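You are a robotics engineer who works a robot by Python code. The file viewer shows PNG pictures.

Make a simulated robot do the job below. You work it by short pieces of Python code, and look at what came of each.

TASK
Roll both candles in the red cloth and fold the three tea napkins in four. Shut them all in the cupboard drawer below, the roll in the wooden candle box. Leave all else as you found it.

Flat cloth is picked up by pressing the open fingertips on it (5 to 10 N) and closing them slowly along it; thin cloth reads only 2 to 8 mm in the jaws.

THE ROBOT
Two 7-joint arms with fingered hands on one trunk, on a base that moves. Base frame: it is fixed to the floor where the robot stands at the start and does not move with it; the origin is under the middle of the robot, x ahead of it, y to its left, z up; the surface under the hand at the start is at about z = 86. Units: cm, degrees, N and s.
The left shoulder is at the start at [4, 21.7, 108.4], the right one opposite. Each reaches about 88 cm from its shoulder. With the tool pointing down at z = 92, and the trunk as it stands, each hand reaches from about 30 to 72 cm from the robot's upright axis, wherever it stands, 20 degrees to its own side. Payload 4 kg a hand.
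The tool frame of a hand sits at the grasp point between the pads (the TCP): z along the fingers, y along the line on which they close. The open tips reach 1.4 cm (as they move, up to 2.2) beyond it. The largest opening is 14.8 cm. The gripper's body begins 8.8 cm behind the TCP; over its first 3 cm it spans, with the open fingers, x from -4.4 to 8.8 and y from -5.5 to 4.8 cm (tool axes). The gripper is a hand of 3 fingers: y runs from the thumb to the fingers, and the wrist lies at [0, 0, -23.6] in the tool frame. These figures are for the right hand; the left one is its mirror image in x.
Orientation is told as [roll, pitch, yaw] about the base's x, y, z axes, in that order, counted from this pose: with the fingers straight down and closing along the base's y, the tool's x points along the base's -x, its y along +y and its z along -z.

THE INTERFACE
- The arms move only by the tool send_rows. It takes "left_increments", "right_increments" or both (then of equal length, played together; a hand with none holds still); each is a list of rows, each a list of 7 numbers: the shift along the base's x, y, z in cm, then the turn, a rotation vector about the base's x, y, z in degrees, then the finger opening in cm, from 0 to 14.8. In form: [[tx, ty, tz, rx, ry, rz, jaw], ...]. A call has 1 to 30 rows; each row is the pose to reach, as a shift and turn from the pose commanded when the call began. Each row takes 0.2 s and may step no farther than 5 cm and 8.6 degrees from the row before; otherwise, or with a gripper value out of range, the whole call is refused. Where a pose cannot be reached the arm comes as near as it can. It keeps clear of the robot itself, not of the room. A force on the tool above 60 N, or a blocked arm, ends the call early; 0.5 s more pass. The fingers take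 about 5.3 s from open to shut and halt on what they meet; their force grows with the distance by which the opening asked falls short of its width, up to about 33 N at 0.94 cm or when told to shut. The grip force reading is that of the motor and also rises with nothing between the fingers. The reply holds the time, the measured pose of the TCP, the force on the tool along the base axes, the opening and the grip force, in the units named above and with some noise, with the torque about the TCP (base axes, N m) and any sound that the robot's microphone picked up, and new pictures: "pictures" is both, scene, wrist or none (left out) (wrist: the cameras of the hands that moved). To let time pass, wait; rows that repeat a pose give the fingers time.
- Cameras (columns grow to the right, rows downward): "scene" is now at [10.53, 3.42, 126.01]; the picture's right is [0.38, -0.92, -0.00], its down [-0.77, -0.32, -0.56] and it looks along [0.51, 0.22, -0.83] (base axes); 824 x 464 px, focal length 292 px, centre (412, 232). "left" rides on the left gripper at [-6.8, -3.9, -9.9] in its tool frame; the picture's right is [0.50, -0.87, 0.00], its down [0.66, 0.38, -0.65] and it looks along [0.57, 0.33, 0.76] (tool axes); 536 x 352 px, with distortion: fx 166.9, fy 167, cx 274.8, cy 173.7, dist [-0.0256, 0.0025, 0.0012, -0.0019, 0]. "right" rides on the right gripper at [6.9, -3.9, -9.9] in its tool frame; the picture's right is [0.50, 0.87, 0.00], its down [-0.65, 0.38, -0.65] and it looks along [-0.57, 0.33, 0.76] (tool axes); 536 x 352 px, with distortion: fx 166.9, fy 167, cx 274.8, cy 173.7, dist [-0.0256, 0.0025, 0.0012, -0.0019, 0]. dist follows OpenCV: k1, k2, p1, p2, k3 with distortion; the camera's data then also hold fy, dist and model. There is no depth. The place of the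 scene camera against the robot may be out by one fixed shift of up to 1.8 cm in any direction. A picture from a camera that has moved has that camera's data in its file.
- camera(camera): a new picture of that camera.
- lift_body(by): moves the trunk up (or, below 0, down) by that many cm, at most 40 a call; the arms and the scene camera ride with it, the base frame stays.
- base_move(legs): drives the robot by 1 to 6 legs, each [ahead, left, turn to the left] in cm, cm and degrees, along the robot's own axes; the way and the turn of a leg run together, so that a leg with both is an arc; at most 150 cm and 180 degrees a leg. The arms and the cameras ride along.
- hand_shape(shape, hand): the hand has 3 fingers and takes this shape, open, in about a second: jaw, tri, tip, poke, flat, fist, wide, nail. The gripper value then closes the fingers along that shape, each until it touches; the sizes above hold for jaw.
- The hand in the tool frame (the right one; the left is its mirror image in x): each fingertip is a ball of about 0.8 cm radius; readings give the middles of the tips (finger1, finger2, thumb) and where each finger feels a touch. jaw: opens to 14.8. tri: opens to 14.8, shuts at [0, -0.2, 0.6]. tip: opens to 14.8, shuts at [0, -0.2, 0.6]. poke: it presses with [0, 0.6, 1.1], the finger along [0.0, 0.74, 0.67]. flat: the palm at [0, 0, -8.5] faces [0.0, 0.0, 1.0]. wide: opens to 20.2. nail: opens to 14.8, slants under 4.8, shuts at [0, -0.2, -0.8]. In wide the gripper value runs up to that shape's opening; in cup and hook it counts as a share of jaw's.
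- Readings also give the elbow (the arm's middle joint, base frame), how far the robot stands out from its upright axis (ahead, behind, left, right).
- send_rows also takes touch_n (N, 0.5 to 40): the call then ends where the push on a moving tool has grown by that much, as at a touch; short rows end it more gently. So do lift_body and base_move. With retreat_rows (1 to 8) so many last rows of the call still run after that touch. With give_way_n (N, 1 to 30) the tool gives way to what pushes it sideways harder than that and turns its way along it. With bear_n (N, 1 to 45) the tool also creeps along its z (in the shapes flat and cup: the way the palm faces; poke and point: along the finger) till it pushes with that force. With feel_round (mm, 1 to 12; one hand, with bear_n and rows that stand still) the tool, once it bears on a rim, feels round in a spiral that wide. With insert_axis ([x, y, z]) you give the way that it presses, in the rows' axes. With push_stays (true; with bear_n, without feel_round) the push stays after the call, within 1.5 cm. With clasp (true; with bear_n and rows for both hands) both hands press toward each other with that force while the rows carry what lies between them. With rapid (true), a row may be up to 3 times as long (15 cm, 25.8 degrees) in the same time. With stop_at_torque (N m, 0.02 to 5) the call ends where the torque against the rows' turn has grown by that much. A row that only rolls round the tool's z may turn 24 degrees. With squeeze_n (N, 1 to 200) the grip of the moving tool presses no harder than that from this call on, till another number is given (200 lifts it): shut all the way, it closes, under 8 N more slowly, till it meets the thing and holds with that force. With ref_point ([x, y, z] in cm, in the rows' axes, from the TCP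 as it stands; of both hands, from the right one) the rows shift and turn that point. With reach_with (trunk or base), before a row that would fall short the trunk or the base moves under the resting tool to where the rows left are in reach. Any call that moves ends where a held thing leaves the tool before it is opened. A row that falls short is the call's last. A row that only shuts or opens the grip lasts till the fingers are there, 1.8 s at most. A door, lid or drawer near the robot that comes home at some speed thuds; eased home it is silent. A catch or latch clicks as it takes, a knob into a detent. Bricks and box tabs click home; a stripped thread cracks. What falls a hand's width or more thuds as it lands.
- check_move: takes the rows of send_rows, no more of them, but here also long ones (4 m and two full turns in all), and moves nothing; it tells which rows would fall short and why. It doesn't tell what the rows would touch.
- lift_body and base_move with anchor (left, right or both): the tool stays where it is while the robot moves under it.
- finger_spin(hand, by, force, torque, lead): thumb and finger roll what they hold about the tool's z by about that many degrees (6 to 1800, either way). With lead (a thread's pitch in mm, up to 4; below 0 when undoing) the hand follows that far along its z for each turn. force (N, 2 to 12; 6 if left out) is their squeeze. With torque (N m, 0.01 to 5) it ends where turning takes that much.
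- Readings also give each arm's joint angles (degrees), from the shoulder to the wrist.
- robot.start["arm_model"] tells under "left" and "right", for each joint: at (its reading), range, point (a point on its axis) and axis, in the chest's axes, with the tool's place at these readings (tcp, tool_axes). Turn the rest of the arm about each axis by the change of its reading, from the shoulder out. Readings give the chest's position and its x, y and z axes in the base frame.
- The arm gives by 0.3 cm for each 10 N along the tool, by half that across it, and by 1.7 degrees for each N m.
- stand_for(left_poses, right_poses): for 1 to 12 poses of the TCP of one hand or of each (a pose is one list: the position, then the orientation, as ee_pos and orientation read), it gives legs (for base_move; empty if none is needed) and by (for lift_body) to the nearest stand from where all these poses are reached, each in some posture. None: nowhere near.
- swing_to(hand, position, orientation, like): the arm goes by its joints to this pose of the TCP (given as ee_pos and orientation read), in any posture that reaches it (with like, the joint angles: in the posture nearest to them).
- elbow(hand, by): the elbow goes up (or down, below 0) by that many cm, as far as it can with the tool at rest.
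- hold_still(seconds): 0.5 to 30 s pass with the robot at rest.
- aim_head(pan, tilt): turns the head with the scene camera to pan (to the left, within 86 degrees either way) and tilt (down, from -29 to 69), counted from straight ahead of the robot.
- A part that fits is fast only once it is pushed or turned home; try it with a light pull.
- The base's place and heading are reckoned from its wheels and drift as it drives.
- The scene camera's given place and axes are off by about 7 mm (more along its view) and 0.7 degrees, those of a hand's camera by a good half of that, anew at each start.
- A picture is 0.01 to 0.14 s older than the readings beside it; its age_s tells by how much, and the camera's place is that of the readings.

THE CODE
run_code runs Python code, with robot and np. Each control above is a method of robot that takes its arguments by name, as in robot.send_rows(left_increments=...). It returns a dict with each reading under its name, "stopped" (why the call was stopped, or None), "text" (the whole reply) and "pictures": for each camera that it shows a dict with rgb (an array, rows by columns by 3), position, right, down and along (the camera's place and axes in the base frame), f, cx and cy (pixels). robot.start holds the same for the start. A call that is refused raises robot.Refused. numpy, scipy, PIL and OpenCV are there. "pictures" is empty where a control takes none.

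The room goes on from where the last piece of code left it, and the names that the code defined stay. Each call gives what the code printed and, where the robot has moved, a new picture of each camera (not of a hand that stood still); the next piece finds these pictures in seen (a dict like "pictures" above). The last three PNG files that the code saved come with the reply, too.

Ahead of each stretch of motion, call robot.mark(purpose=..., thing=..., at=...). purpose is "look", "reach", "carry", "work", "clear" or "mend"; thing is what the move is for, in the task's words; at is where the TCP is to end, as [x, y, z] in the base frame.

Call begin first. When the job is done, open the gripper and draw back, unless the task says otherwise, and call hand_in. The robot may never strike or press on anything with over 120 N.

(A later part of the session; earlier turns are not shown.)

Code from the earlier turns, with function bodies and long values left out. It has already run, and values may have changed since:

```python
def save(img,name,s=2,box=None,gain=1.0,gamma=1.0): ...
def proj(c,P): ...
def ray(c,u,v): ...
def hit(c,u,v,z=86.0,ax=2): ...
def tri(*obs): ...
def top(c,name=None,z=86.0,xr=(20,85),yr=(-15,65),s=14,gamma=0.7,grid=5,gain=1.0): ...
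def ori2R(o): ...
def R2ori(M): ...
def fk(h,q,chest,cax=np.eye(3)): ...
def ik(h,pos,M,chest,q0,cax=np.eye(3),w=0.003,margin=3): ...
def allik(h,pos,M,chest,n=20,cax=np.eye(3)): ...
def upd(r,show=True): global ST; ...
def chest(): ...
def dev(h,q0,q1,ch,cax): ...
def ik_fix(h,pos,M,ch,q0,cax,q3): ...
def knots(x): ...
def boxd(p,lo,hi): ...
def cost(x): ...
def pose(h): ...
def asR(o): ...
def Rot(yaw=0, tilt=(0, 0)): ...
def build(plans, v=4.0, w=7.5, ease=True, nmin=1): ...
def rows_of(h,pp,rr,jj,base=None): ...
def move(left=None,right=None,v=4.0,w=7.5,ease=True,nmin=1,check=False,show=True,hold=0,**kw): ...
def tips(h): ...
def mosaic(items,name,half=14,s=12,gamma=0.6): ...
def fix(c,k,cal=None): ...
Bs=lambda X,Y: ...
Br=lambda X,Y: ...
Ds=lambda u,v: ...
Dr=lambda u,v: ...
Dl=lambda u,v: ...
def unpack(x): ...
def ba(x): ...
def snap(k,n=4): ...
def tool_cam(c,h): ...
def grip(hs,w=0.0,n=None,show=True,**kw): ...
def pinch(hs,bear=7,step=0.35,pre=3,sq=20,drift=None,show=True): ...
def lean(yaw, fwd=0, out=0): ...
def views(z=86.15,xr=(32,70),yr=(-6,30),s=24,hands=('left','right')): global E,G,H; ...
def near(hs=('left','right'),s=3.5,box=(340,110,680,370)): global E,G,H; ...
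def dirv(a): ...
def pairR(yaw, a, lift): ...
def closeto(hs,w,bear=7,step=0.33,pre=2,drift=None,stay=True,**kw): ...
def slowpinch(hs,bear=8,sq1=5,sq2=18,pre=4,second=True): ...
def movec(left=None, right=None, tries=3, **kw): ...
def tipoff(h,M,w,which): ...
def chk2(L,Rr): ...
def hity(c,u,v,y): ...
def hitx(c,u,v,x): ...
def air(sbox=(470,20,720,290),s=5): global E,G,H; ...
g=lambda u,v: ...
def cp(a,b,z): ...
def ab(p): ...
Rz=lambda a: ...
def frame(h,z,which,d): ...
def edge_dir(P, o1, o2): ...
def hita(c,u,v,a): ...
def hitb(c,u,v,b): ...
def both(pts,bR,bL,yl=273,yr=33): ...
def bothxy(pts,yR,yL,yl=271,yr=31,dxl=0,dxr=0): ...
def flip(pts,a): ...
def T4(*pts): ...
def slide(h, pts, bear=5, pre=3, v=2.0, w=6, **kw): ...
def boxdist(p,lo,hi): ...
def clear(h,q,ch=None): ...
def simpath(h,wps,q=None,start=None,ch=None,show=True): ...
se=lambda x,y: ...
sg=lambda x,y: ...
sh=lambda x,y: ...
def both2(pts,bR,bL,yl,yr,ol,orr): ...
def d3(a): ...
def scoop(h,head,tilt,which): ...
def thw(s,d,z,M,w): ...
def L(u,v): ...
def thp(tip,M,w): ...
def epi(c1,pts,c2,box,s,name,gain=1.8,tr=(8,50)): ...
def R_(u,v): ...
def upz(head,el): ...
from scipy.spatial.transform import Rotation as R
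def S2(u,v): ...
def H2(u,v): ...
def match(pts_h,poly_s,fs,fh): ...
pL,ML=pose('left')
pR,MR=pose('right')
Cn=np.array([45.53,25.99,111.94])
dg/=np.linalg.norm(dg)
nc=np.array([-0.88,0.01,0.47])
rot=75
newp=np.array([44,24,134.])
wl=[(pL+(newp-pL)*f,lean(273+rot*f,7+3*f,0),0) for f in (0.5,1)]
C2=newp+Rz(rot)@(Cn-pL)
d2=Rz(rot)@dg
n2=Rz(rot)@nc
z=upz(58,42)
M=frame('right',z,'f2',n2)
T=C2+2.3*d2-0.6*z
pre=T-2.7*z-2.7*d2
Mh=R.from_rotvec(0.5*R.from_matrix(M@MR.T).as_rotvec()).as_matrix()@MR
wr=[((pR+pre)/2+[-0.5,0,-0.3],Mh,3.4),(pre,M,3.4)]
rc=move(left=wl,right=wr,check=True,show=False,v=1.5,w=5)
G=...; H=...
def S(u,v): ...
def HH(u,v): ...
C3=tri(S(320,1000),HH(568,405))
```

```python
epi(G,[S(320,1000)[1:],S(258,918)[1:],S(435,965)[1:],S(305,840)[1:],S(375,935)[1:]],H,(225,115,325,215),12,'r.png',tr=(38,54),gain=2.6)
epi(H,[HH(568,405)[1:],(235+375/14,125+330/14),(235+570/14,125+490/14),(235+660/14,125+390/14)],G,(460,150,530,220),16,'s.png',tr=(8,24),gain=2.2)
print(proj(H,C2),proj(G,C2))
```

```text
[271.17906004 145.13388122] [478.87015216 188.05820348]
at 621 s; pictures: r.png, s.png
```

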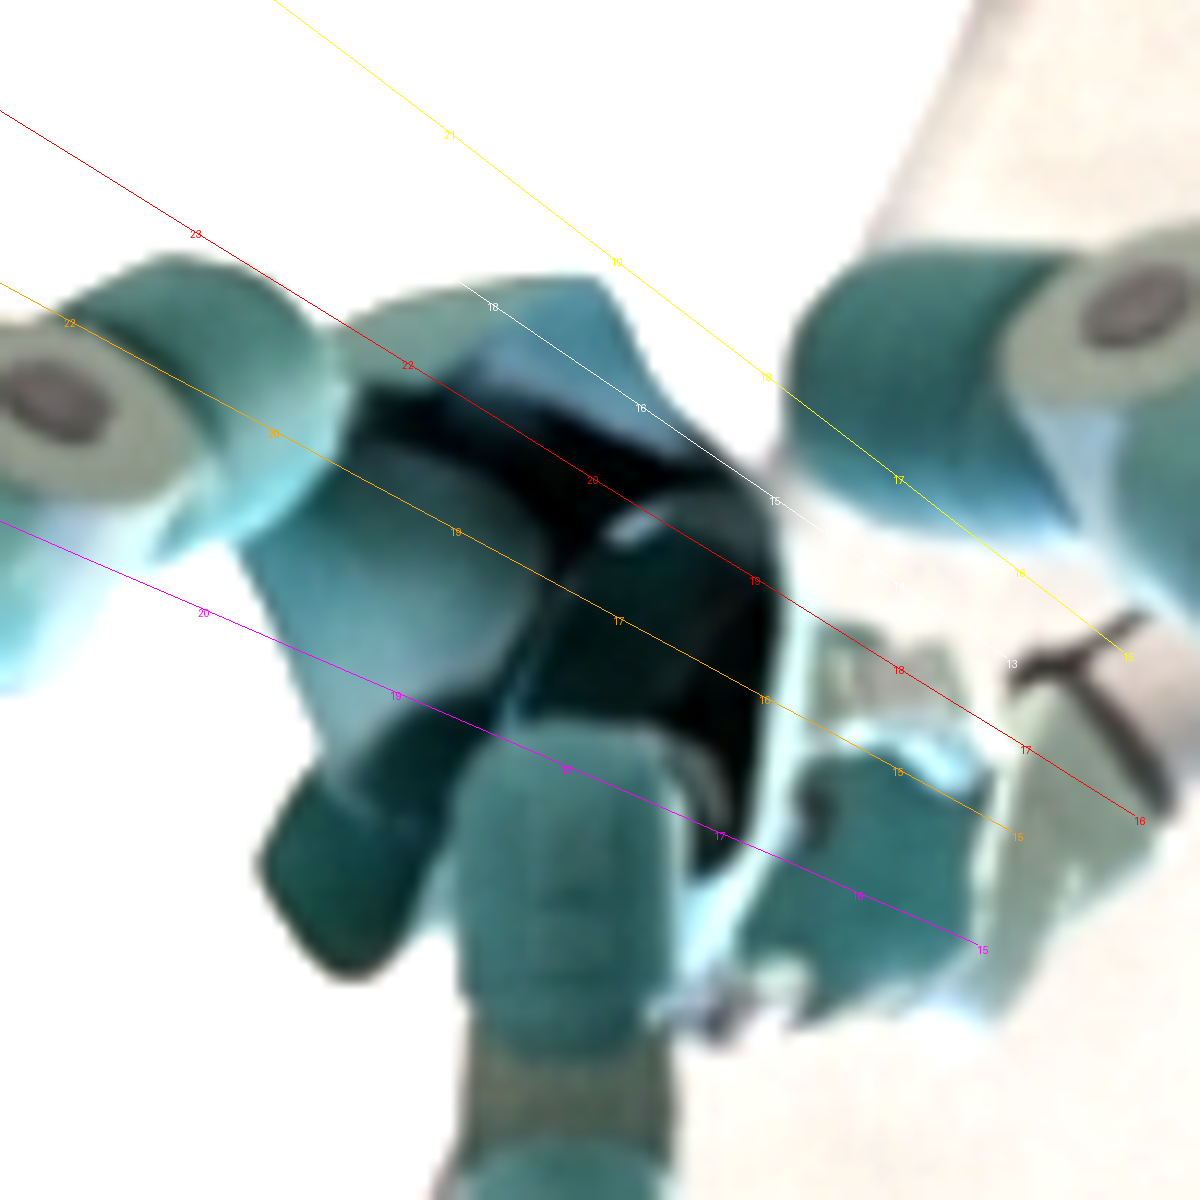

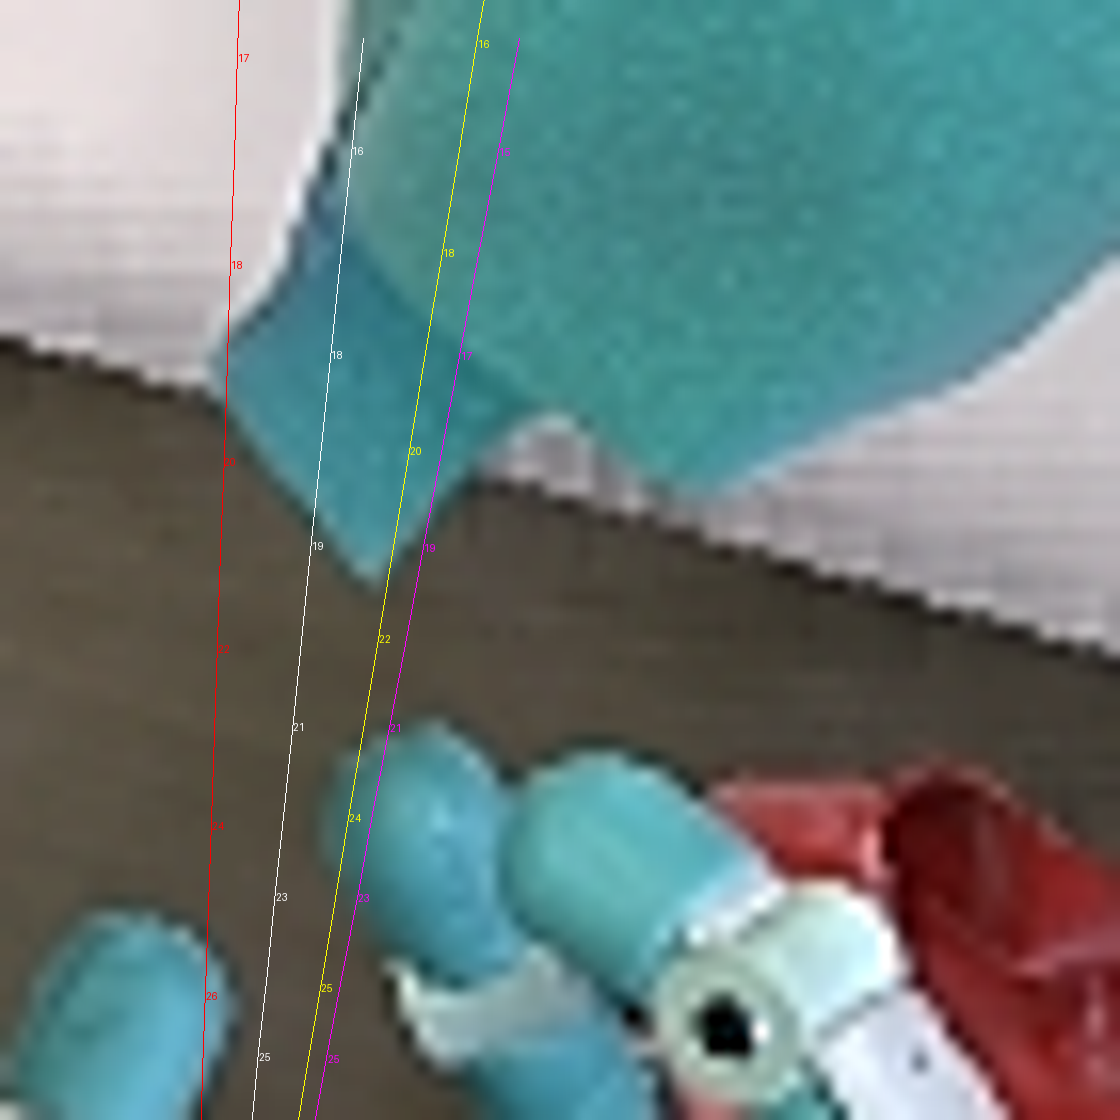

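```python
def S3(u,v): return (G,460+u/16,150+v/16)
def H3(u,v): return (H,225+u/12,115+v/12)
for hh in [(440,385),(420,390),(470,365),(400,365)]:
    print(hh,tri(S3(372,582),H3(*hh)))
print('Avert',tri(S3(207,368),H3(600,278)))
print('B',tri(S3(470,482),H3(345,385)),tri(S3(530,412),H3(300,390)))
print('pred A',newp+Rz(rot)@(np.array([46.98,26.95,114.64])-pL),'pred B',newp+Rz(rot)@(np.array([45.71,24.03,112.64])-pL))
```

```text
(440, 385) (array([ 43.23,  25.55, 112.8 ]), array([0.02, 0.02]))
(420, 390) (array([ 43.33,  25.5 , 112.71]), array([0.08, 0.08]))
(470, 365) (array([ 43.1 ,  25.66, 112.88]), array([0.12, 0.12]))
(400, 365) (array([ 43.5 ,  25.57, 112.52]), array([0.03, 0.03]))
Avert (array([ 42.94,  27.45, 115.11]), array([0.11, 0.11]))
B (array([ 44.27,  25.22, 113.4 ]), array([0.16, 0.16])) (array([ 44.87,  25.03, 113.92]), array([0.26, 0.26]))
pred A [ 41.89092711  27.68130568 115.65      ] pred B [ 44.38273033  25.69882827 113.65      ]
at 621 s; pictures: none, as the robot has not moved
```

```python
Cc=np.array([43.25,25.55,112.78]); dg2=np.array([0.47,0.24,0.85]); nn=np.array([-0.54,-0.68,0.49])
z=upz(54,44); M=frame('right',z,'f2',nn); T=Cc+2.2*dg2-0.6*z
wr=[(T-3.2*dg2,M,3.4),(T,M,3.4)]
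simpath('right',wr)
rc=move(right=wr,check=True,show=False); print('   ',rc['text'][:90].replace('\n',' '))
if 'every row' in rc['text']:
    r=move(right=wr,v=0.8,w=3)
    print(tips('right'))
    G=snap('scene',8); H=snap('right',8)
    save(G['rgb'],'s.png',s=12,box=(450,130,540,225),gain=2.0)
    save(H['rgb'],'r.png',s=8,box=(205,95,345,235),gain=2.4)
```

```text
r [ 42.5  25.  111.5] q [  1.  -1. -25.  98. -41.  46. -34.] err 0.00 elb [ 8. -2. 93.] wr [33. 11. 95.] clear 8.9
r [ 44.   25.7 114.2] q [  5.  -2. -26. 100. -41.  41. -30.] err 0.00 elb [10. -2. 93.] wr [34. 12. 98.] clear 10.1
6 rows: every row is in reach
right fingertips at the last pose, as now bent (base frame): [[43.3, 28.0, 113.7], [43.2, 24.6, 116.5], [46.7, 25.3, 113.8]]
    every row is in reach right fingertips at the last pose, as now bent (base frame): [[43.3,
t=624.3 stop=None
  l p=[43.98, 24.06, 133.95] o=[3.1, -9.9, -12.1] F=[-0.1, -0.3, 0.4] w=0.84 g=16.4 q=[147, 13, -119, 93, 162, -91, 163]
  r p=[44.11, 25.7, 114.23] o=[153.9, -39.5, -89.0] F=[-2.6, 5.0, -1.4] w=3.41 g=0.0 q=[5, 0, -29, 101, -32, 37, -35]
   ["right joints allow a turn about the tool's z of: [330.0, 0.0]", 'stops so far: 1']
[[ 43.26  28.05 113.64]
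 [ 43.26  24.7  116.53]
 [ 46.75  25.33 113.76]]
at 625 s; pictures: scene, right, s.png, r.png
```

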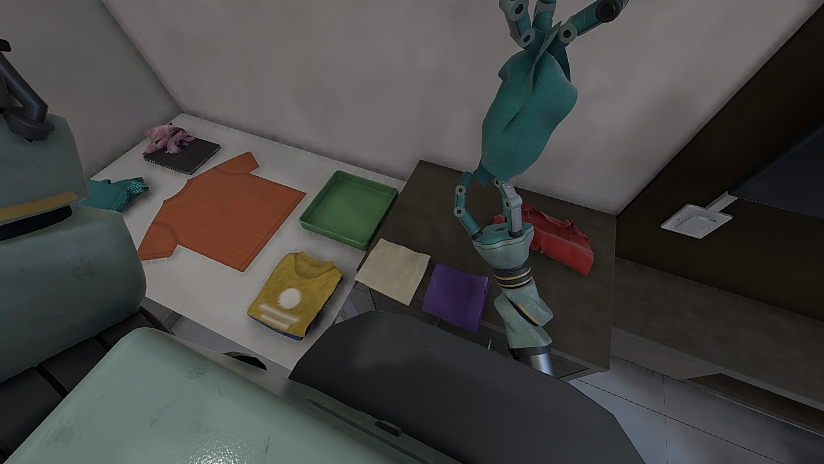

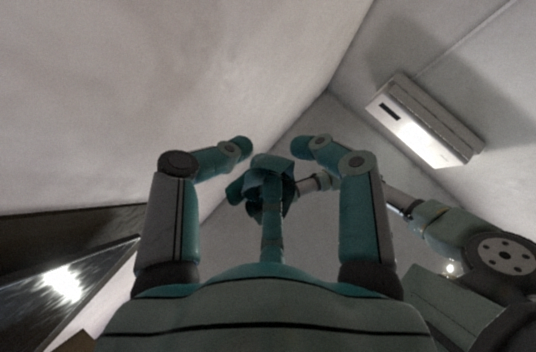

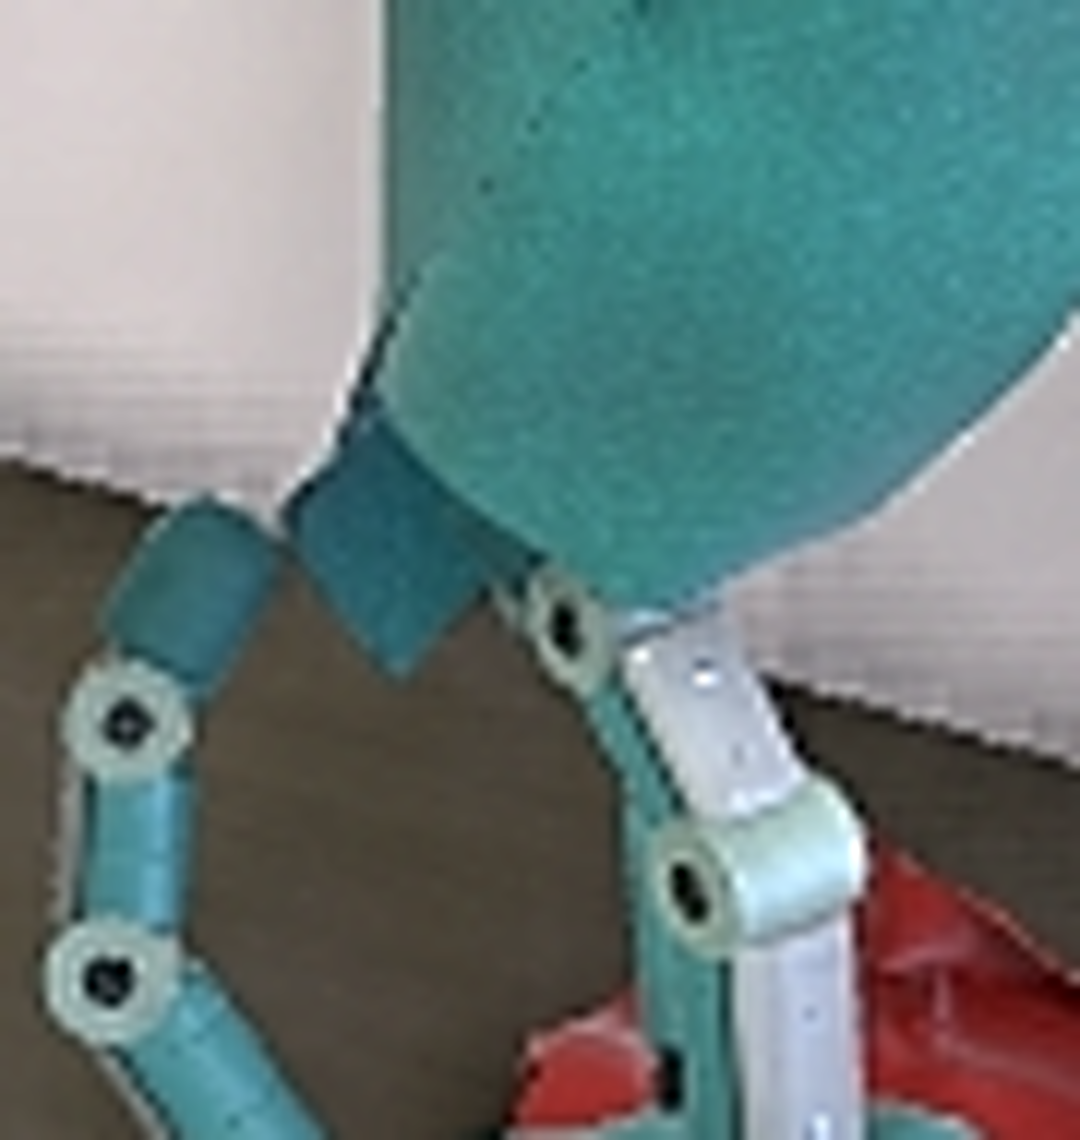

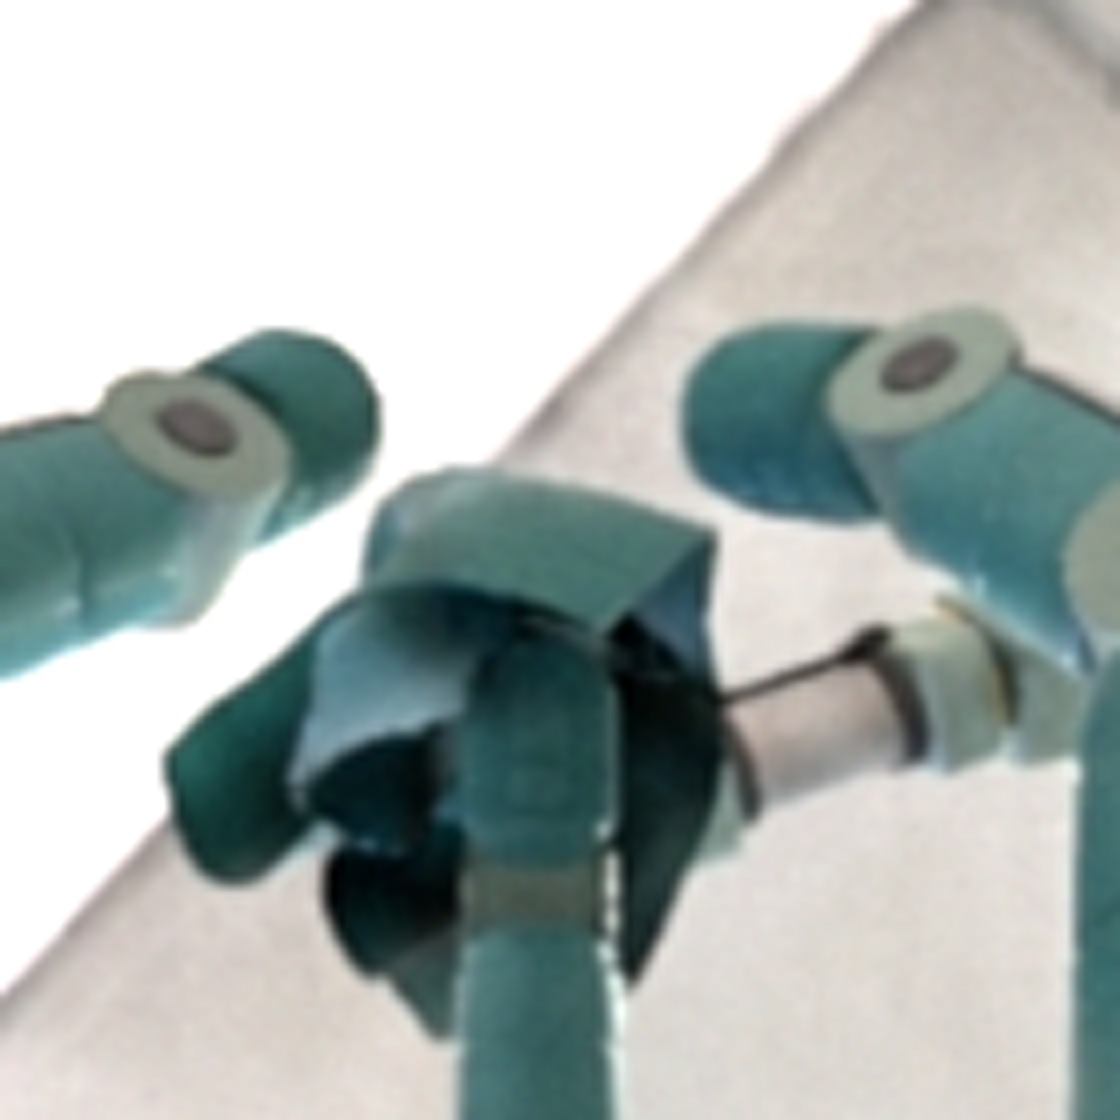

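```python
Ck=tri((G,450+400/12,130+682/12),(H,205+600/8,95+635/8)); print(Ck)
p,M=pose('right'); print('corner in tool',M.T@(Ck[0]-p))
r=grip('right',0,squeeze_n=16)
G=snap('scene',8); H=snap('right',8)
save(G['rgb'],'s.png',s=12,box=(450,130,540,225),gain=2.0)
save(H['rgb'],'r.png',s=8,box=(205,95,345,235),gain=2.4)
```

```text
(array([ 43.25,  25.51, 112.71]), array([0.03, 0.03]))
corner in tool [ 0.83183392  0.21021212 -1.53295897]
t=626.9 stop=None
  l p=[43.99, 24.07, 133.95] o=[3.1, -9.9, -12.1] F=[-0.4, -0.2, 0.5] w=0.84 g=15.5 q=[147, 13, -119, 93, 162, -91, 163]
  r p=[44.1, 25.68, 114.23] o=[153.9, -39.5, -89.0] F=[-2.4, 5.4, -0.9] w=0.0 g=16.8 q=[5, 0, -29, 101, -32, 37, -35]
at 638 s; pictures: scene, right, s.png, r.png
```

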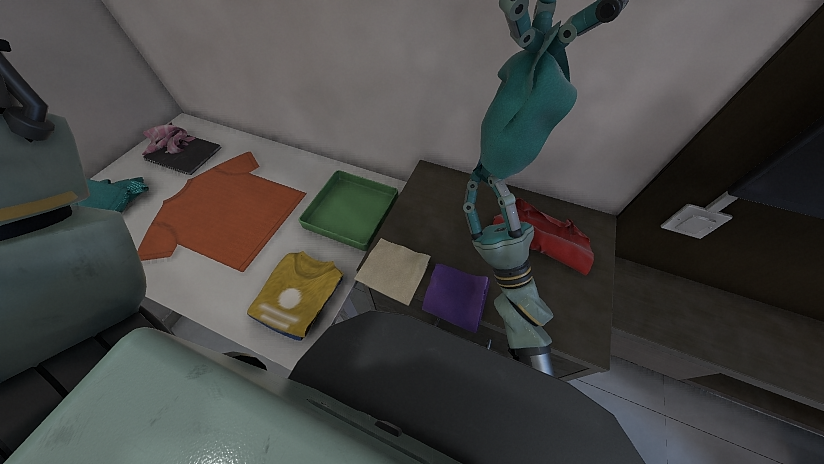

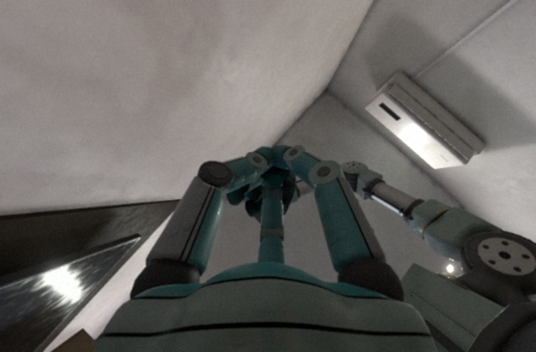

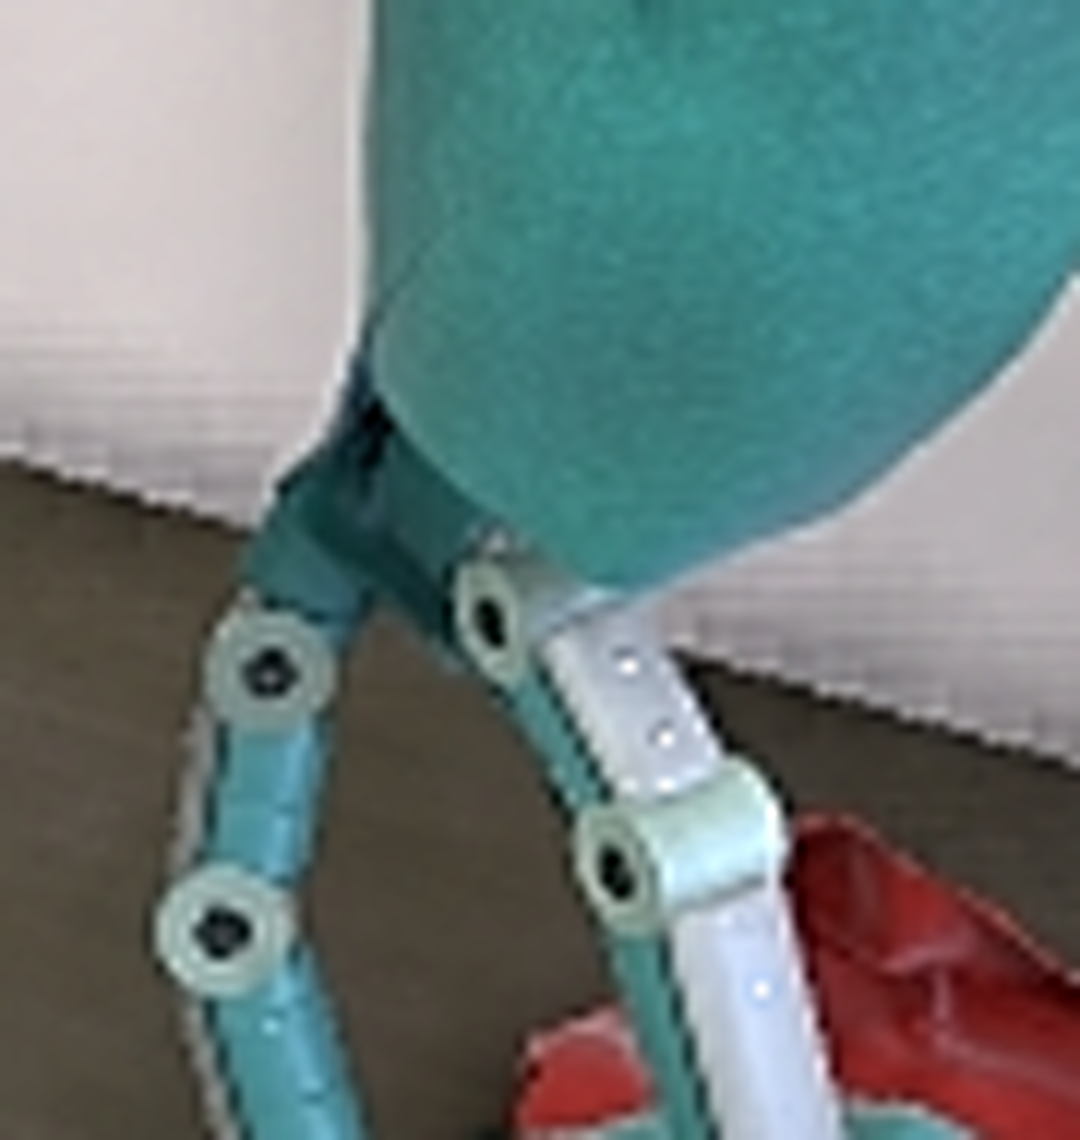

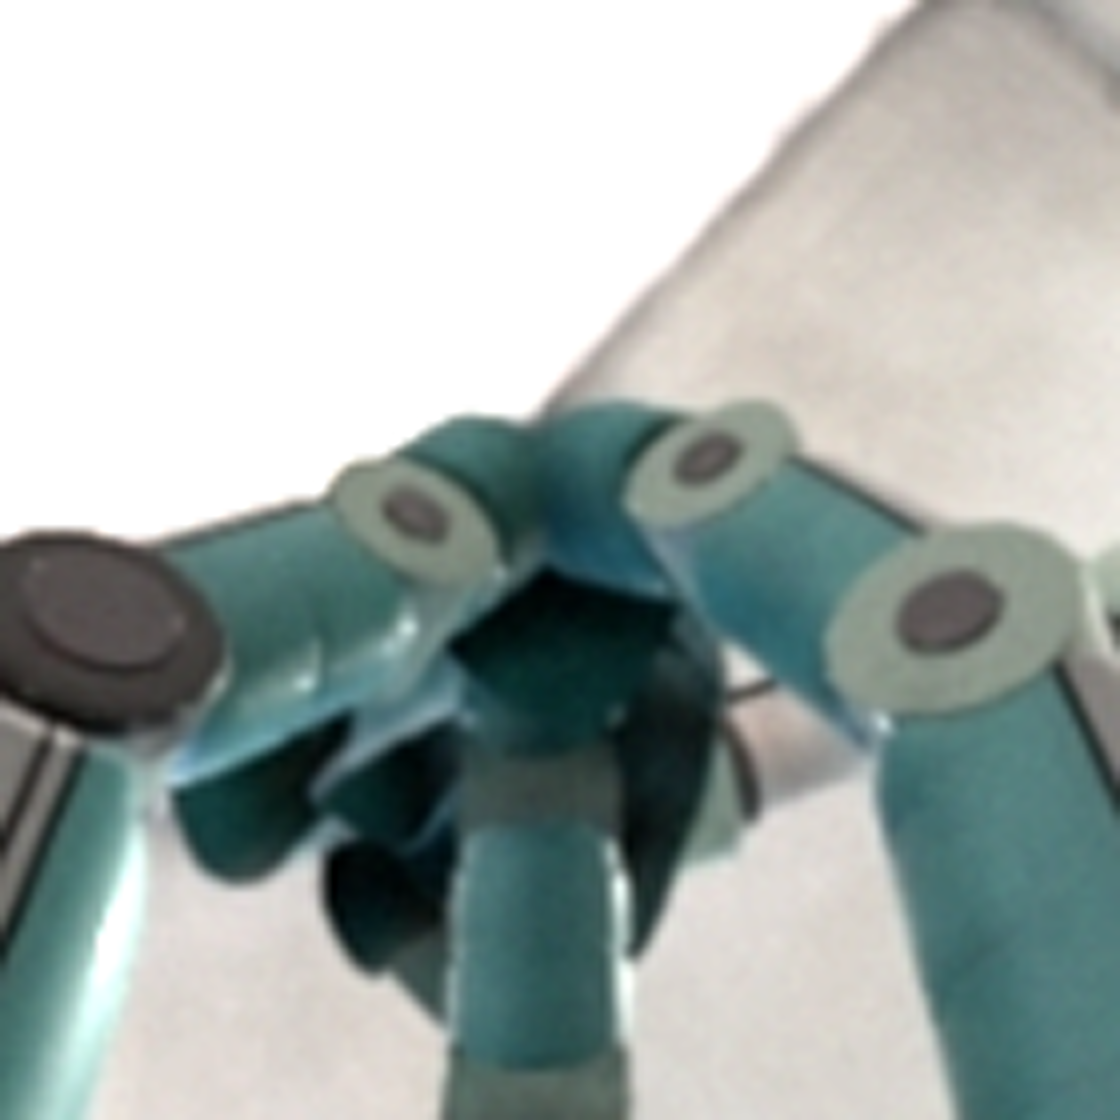

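```python
def rdir(head,el):
    z=upz(head,el); return frame('right',z,'f2',upz(head,el+90))
pR,MR=pose('right'); print(np.degrees(R.from_matrix(MR@rdir(54,44).T).magnitude()))
wr=[(np.array([44,22,114.3]),rdir(65,20),0),(np.array([44,17,115.5]),rdir(80,-10),0),(np.array([44,13,118.]),rdir(88,-45),0),(np.array([44,12,121]),rdir(90,-78),0)]
wl=[(np.array([45,31,130.]),lean(325,8,12),0),(np.array([46,33,122.5]),lean(300,5,25),0),(np.array([46,31,116.5]),lean(280,3,32),0),(np.array([46,29,113.5]),lean(270,0,35),0)]
simpath('right',wr); simpath('left',wl)
print([round(np.linalg.norm(a[0]-b[0]),1) for a,b in zip(wr,wl)])
rc=move(left=wl,right=wr,check=True,show=False,v=3,w=6.5); print('   ',rc['text'][:190].replace('\n',' '))
if 'every row' in rc['text']:
    robot.mark(purpose='work',thing='teal tea napkin (hand over by a corner)',at=[44,12,121])
    r=move(left=wl,right=wr,v=3,w=6.5)
    air((430,20,700,290),4)
```

```text
2.374591068248177
r [ 44.   22.  114.3] q [ 22.  31. -47. 119. -18.   6.  -5.] err 0.00 elb [ 20. -21. 100.] wr [ 35.   2. 106.] clear 12.6
r [ 44.   17.  115.5] q [  82.   55. -100.  123.   -4.    6.   16.] err 0.00 elb [ 30. -31. 126.] wr [ 40.  -6. 120.] clear 20.5
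r [ 44.  13. 118.] q [ 134.   36. -144.  118.  -18.   27.   41.] err 0.00 elb [ 30. -23. 149.] wr [ 43.  -4. 135.] clear 35.2
r [ 44.  12. 121.] q [ 145.   15. -144.  107.  -42.   55.   61.] err 0.00 elb [ 28. -11. 158.] wr [ 44.   7. 144.] clear 46.7
l [ 45.  31. 130.] q [ 135.   33. -112.  101.  152.  -89.  137.] err 0.00 elb [ 24.  58. 152.] wr [ 42.  36. 153.] clear 55.2
l [ 46.   33.  122.5] q [ 117.   45. -102.  106.  143.  -81.  105.] err 0.00 elb [ 25.  64. 142.] wr [ 44.  43. 144.] clear 52.4
l [ 46.   31.  116.5] q [103.  47. -96. 108. 135. -73.  83.] err 0.00 elb [ 27.  65. 135.] wr [ 44.  43. 136.] clear 45.7
l [ 46.   29.  113.5] q [ 97.  46. -93. 107. 133. -71.  72.] err 0.00 elb [ 28.  64. 133.] wr [ 45.  42. 133.] clear 42.2
[np.float64(18.1), np.float64(17.6), np.float64(18.2), np.float64(18.7)]
22 rows: every row is in reach
left fingertips at the last pose, as now bent (base frame): [[46.4, 28.3, 113.5], [46.4, 29.3, 112.9], [45.0, 28.7, 113.1]]
right fingertips at the last pose, as now bent (base frame): [[43.5, 11.8, 120.2], [44.0, 13.2, 120.4], [44.5, 11.9, 120.3]]
    every row is in reach left fingertips at the last pose, as now bent (base frame): [[46.4, 28.3, 113.5], [46.4, 29.3, 112.9], [45.0, 28.7, 113.1]] right fingertips at the last pose, as now be
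t=646.6 stop=None
  l p=[46.0, 29.04, 113.51] o=[2.3, -35.0, -90.7] F=[0.5, -2.1, 3.0] w=0.84 g=16.1 q=[96, 46, -92, 108, 132, -70, 73]
  r p=[44.05, 12.08, 120.98] o=[6.3, -10.6, 59.4] F=[-1.1, 0.8, -1.7] w=0.0 g=15.9 q=[145, 16, -143, 108, -43, 54, 62]
   ["left joints allow a turn about the tool's z of: [300.0, -140.0]", "right joints allow a turn about the tool's z of: [110.0, -250.0]", 'stops so far: 1']
at 647 s; pictures: scene, right, left, s.png, r.png, e.png
```

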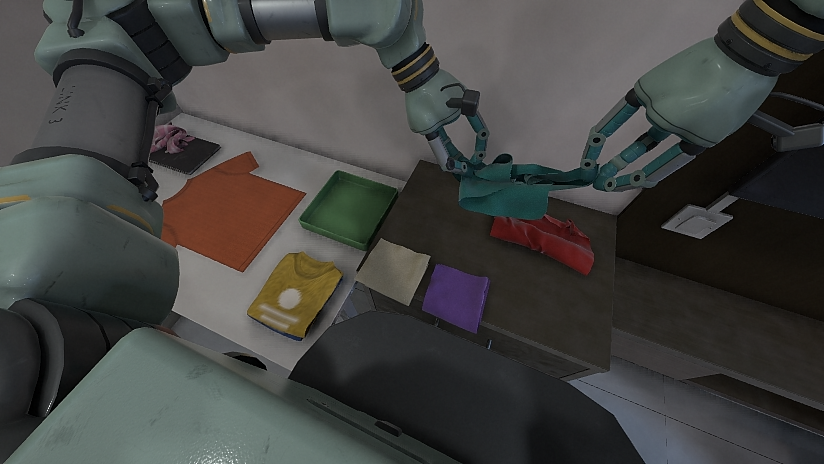

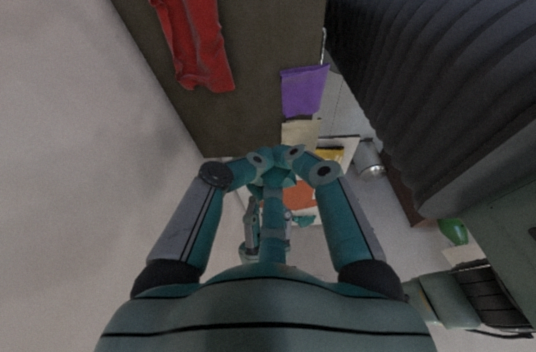

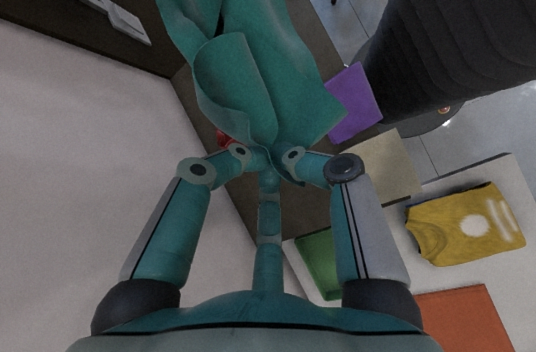

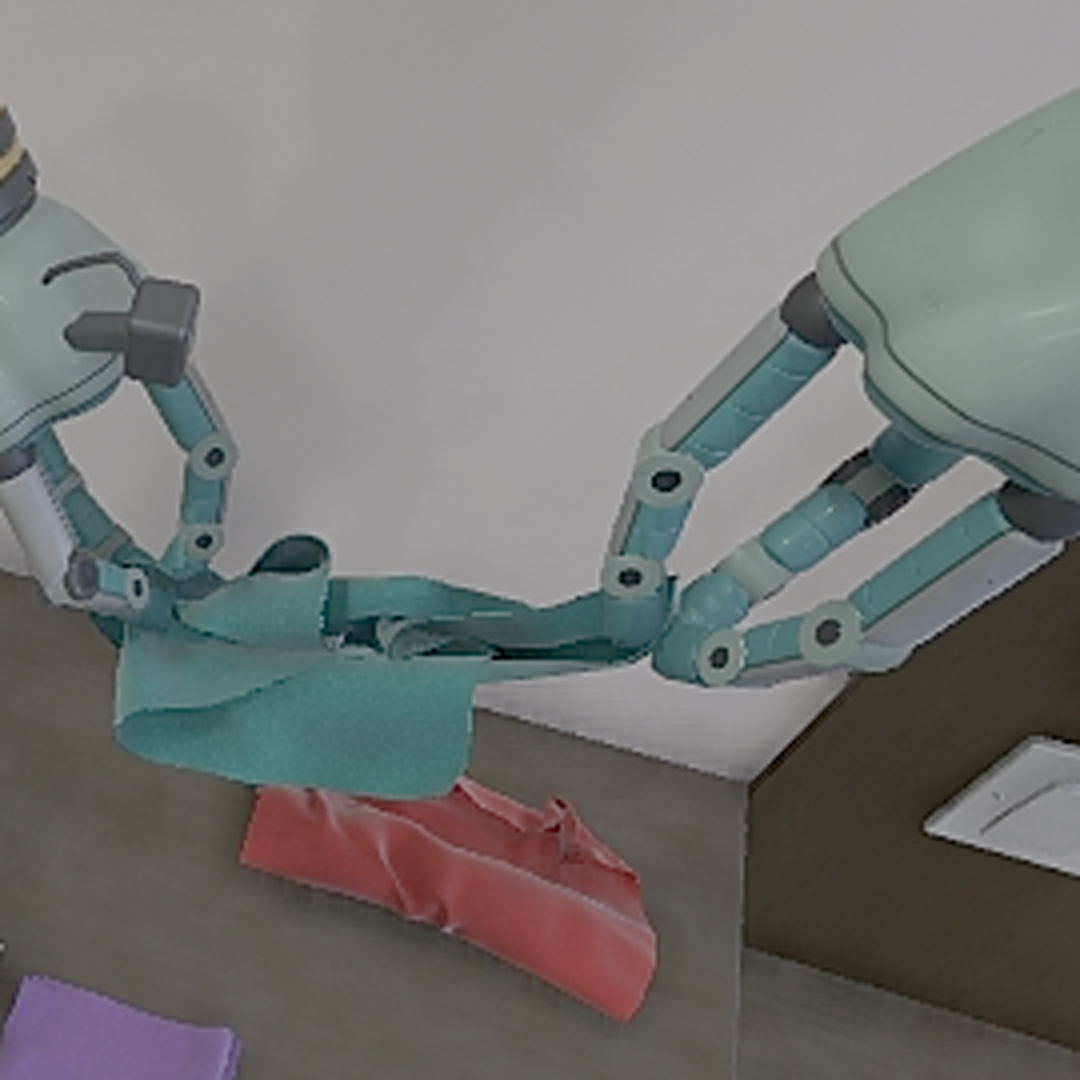

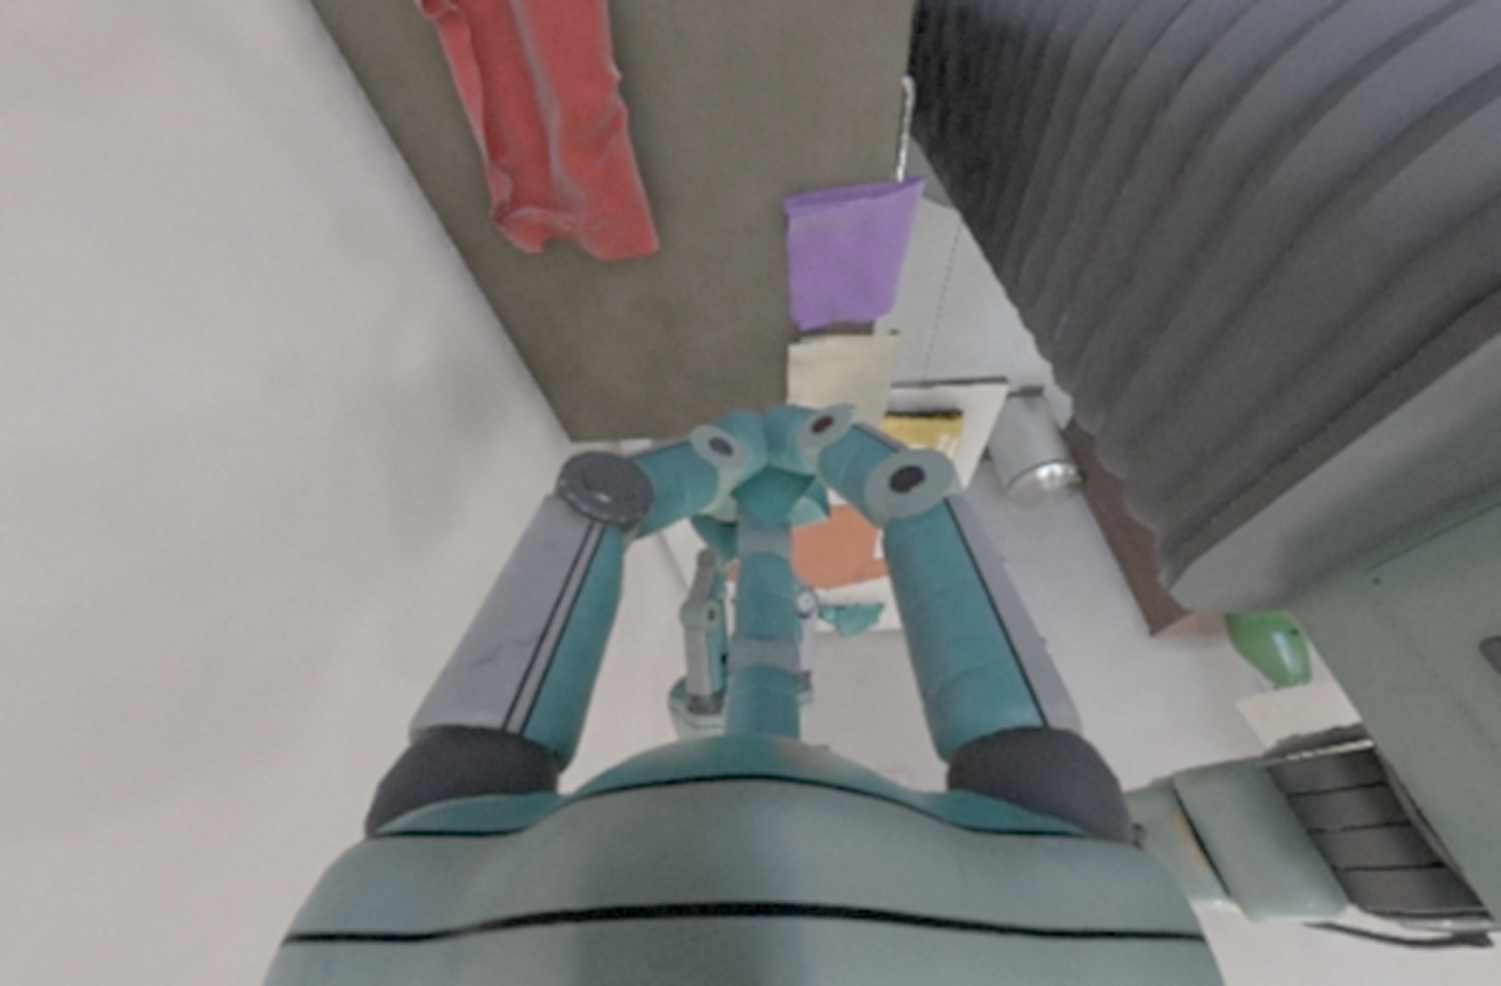

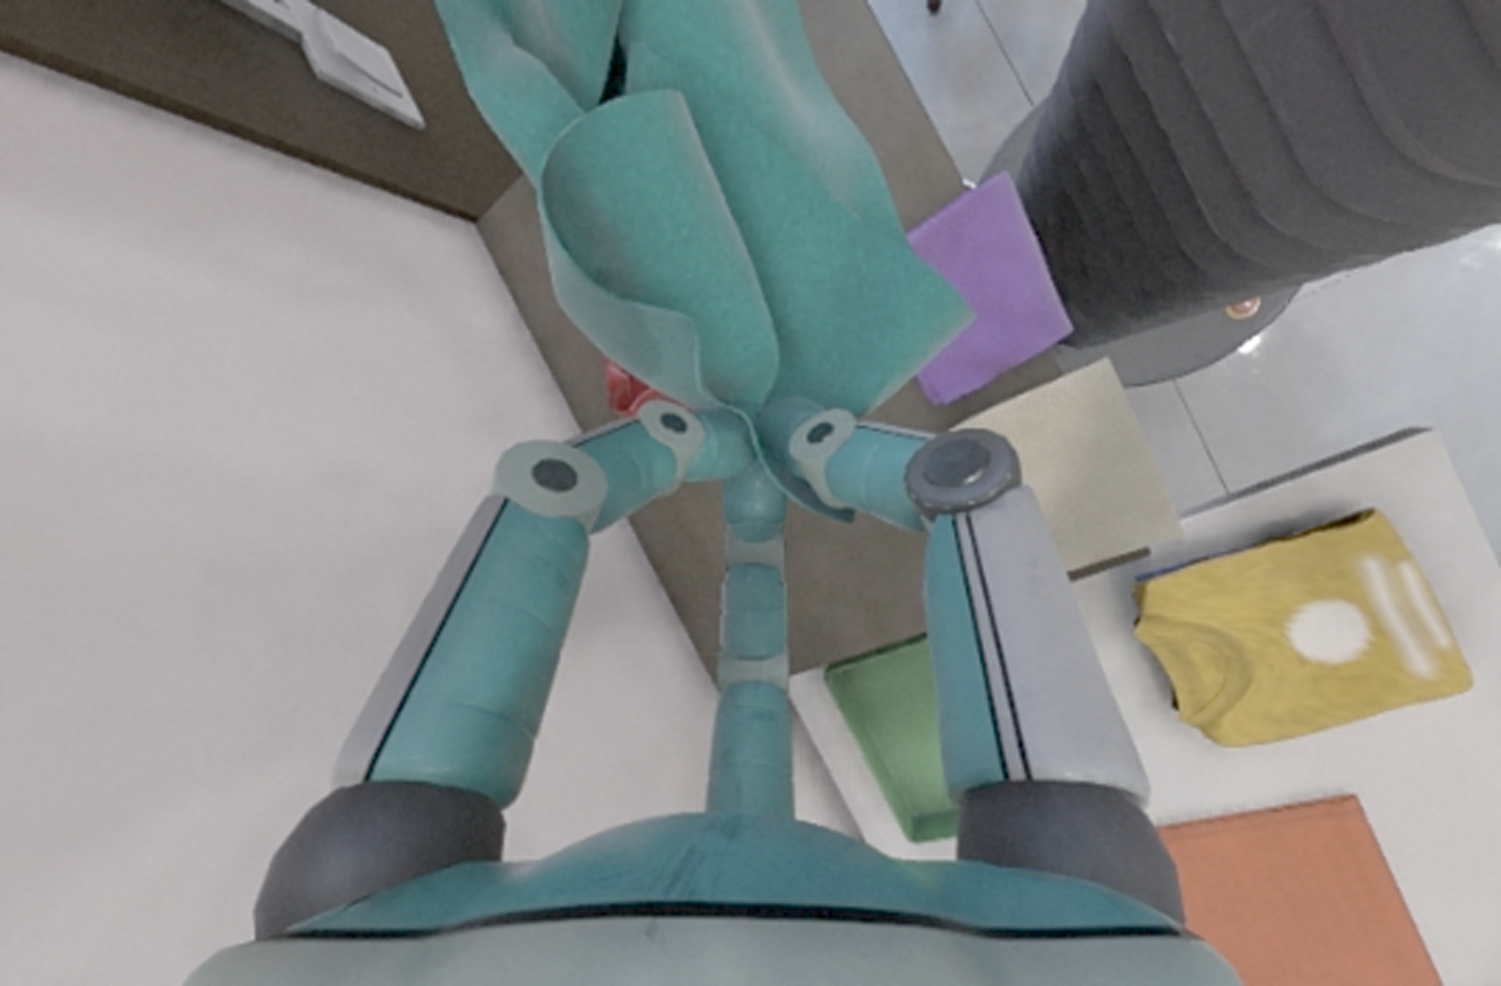

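```python
pL,ML=pose('left')
wl=[(pL+[0,0.3,0],ML,2.0),(pL+[0,1.5,0.8],ML,3.6),(np.array([46,34,113.]),lean(270,0,42),3.6),(np.array([45,33,104.]),lean(273,5,62),3.6)]
pR,MR=pose('right')
wr=[(pR,MR,0),(pR,MR,0),(pR+[0,0,0.3],rdir(90,-84),0),(np.array([44,12,121.5]),rdir(90,-89.9),0)]
simpath('left',wl); simpath('right',wr[-1:])
rc=move(left=wl,right=wr,check=True,show=False); print('   ',rc['text'][:100].replace('\n',' '))
if 'every row' in rc['text']:
    robot.mark(purpose='clear',thing='teal tea napkin',at=[45,33,104])
    r=move(left=wl[:2],v=0.35,ease=False)
    r=move(left=wl[2:],right=wr[2:],v=2.0,w=5,hold=3)
    G=snap('scene',6); E=snap('left',6); H=snap('right',3)
    save(G['rgb'],'s.png',s=6,box=(470,130,670,330),gain=1.7)
    save(E['rgb'],'e.png',s=2.8,gain=1.5)
```

```text
l [ 46.   29.3 113.5] q [ 96.  46. -93. 107. 133. -71.  72.] err 0.00 elb [ 28.  65. 132.] wr [ 45.  43. 133.] clear 42.2
l [ 46.   30.5 114.3] q [ 97.  48. -92. 107. 135. -73.  71.] err 0.00 elb [ 27.  65. 133.] wr [ 45.  44. 134.] clear 42.6
l [ 46.  34. 113.] q [ 90.  54. -89. 105. 140. -71.  59.] err 0.00 elb [ 24.  68. 130.] wr [ 45.  50. 131.] clear 40.3
l [ 45.  33. 104.] q [ 63.  58. -78. 102. 147. -54.  25.] err 0.00 elb [ 20.  69. 120.] wr [ 43.  54. 115.] clear 26.4
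r [ 44.   12.  121.5] q [ 147.    7. -144.  103.  -47.   65.   62.] err 0.00 elb [ 27.  -6. 159.] wr [ 44.  12. 145.] clear 53.1
11 rows: every row is in reach
left fingertips at the last pose, as now bent (base frame): [[45.4, 32.4, 104.3], [45.5, 33.0, 103.4], [44.0, 32.4, 103.7]]
right fingertips at the last pose, as now bent (base frame): [[43.4, 11.5, 120.7], [43.9, 13.0, 120.6], [44.4, 11.6, 120.8]]
    every row is in reach left fingertips at the last pose, as now bent (base frame): [[45.4, 32.4, 104.
t=649.3 stop=None
  l p=[45.96, 30.55, 114.32] o=[2.3, -35.0, -90.7] F=[-0.1, -1.0, 2.2] w=3.58 g=0.0 q=[97, 48, -92, 108, 134, -72, 72]
  r p=[44.04, 11.99, 120.97] o=[6.3, -10.6, 59.5] F=[-1.0, -0.5, -1.2] w=0.0 g=16.9 q=[145, 16, -143, 108, -43, 54, 62]
   ["left joints allow a turn about the tool's z of: [300.0, -140.0]", 'stops so far: 1']
t=652.3 stop=None
  l p=[45.0, 32.97, 103.97] o=[10.7, -61.5, -96.3] F=[0.7, -0.7, 2.6] w=3.58 g=0.1 q=[63, 58, -78, 102, 145, -52, 25]
  r p=[43.98, 12.0, 121.48] o=[0.0, 0.0, 59.7] F=[-0.1, 0.2, 0.3] w=0.0 g=15.8 q=[142, 13, -134, 104, -59, 71, 70]
   ["left joints allow a turn about the tool's z of: [270.0, -160.0]", "right joints allow a turn about the tool's z of: [110.0, -250.0]", 'stops so far: 1']
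at 654 s; pictures: scene, right, left, s.png, e.png
```

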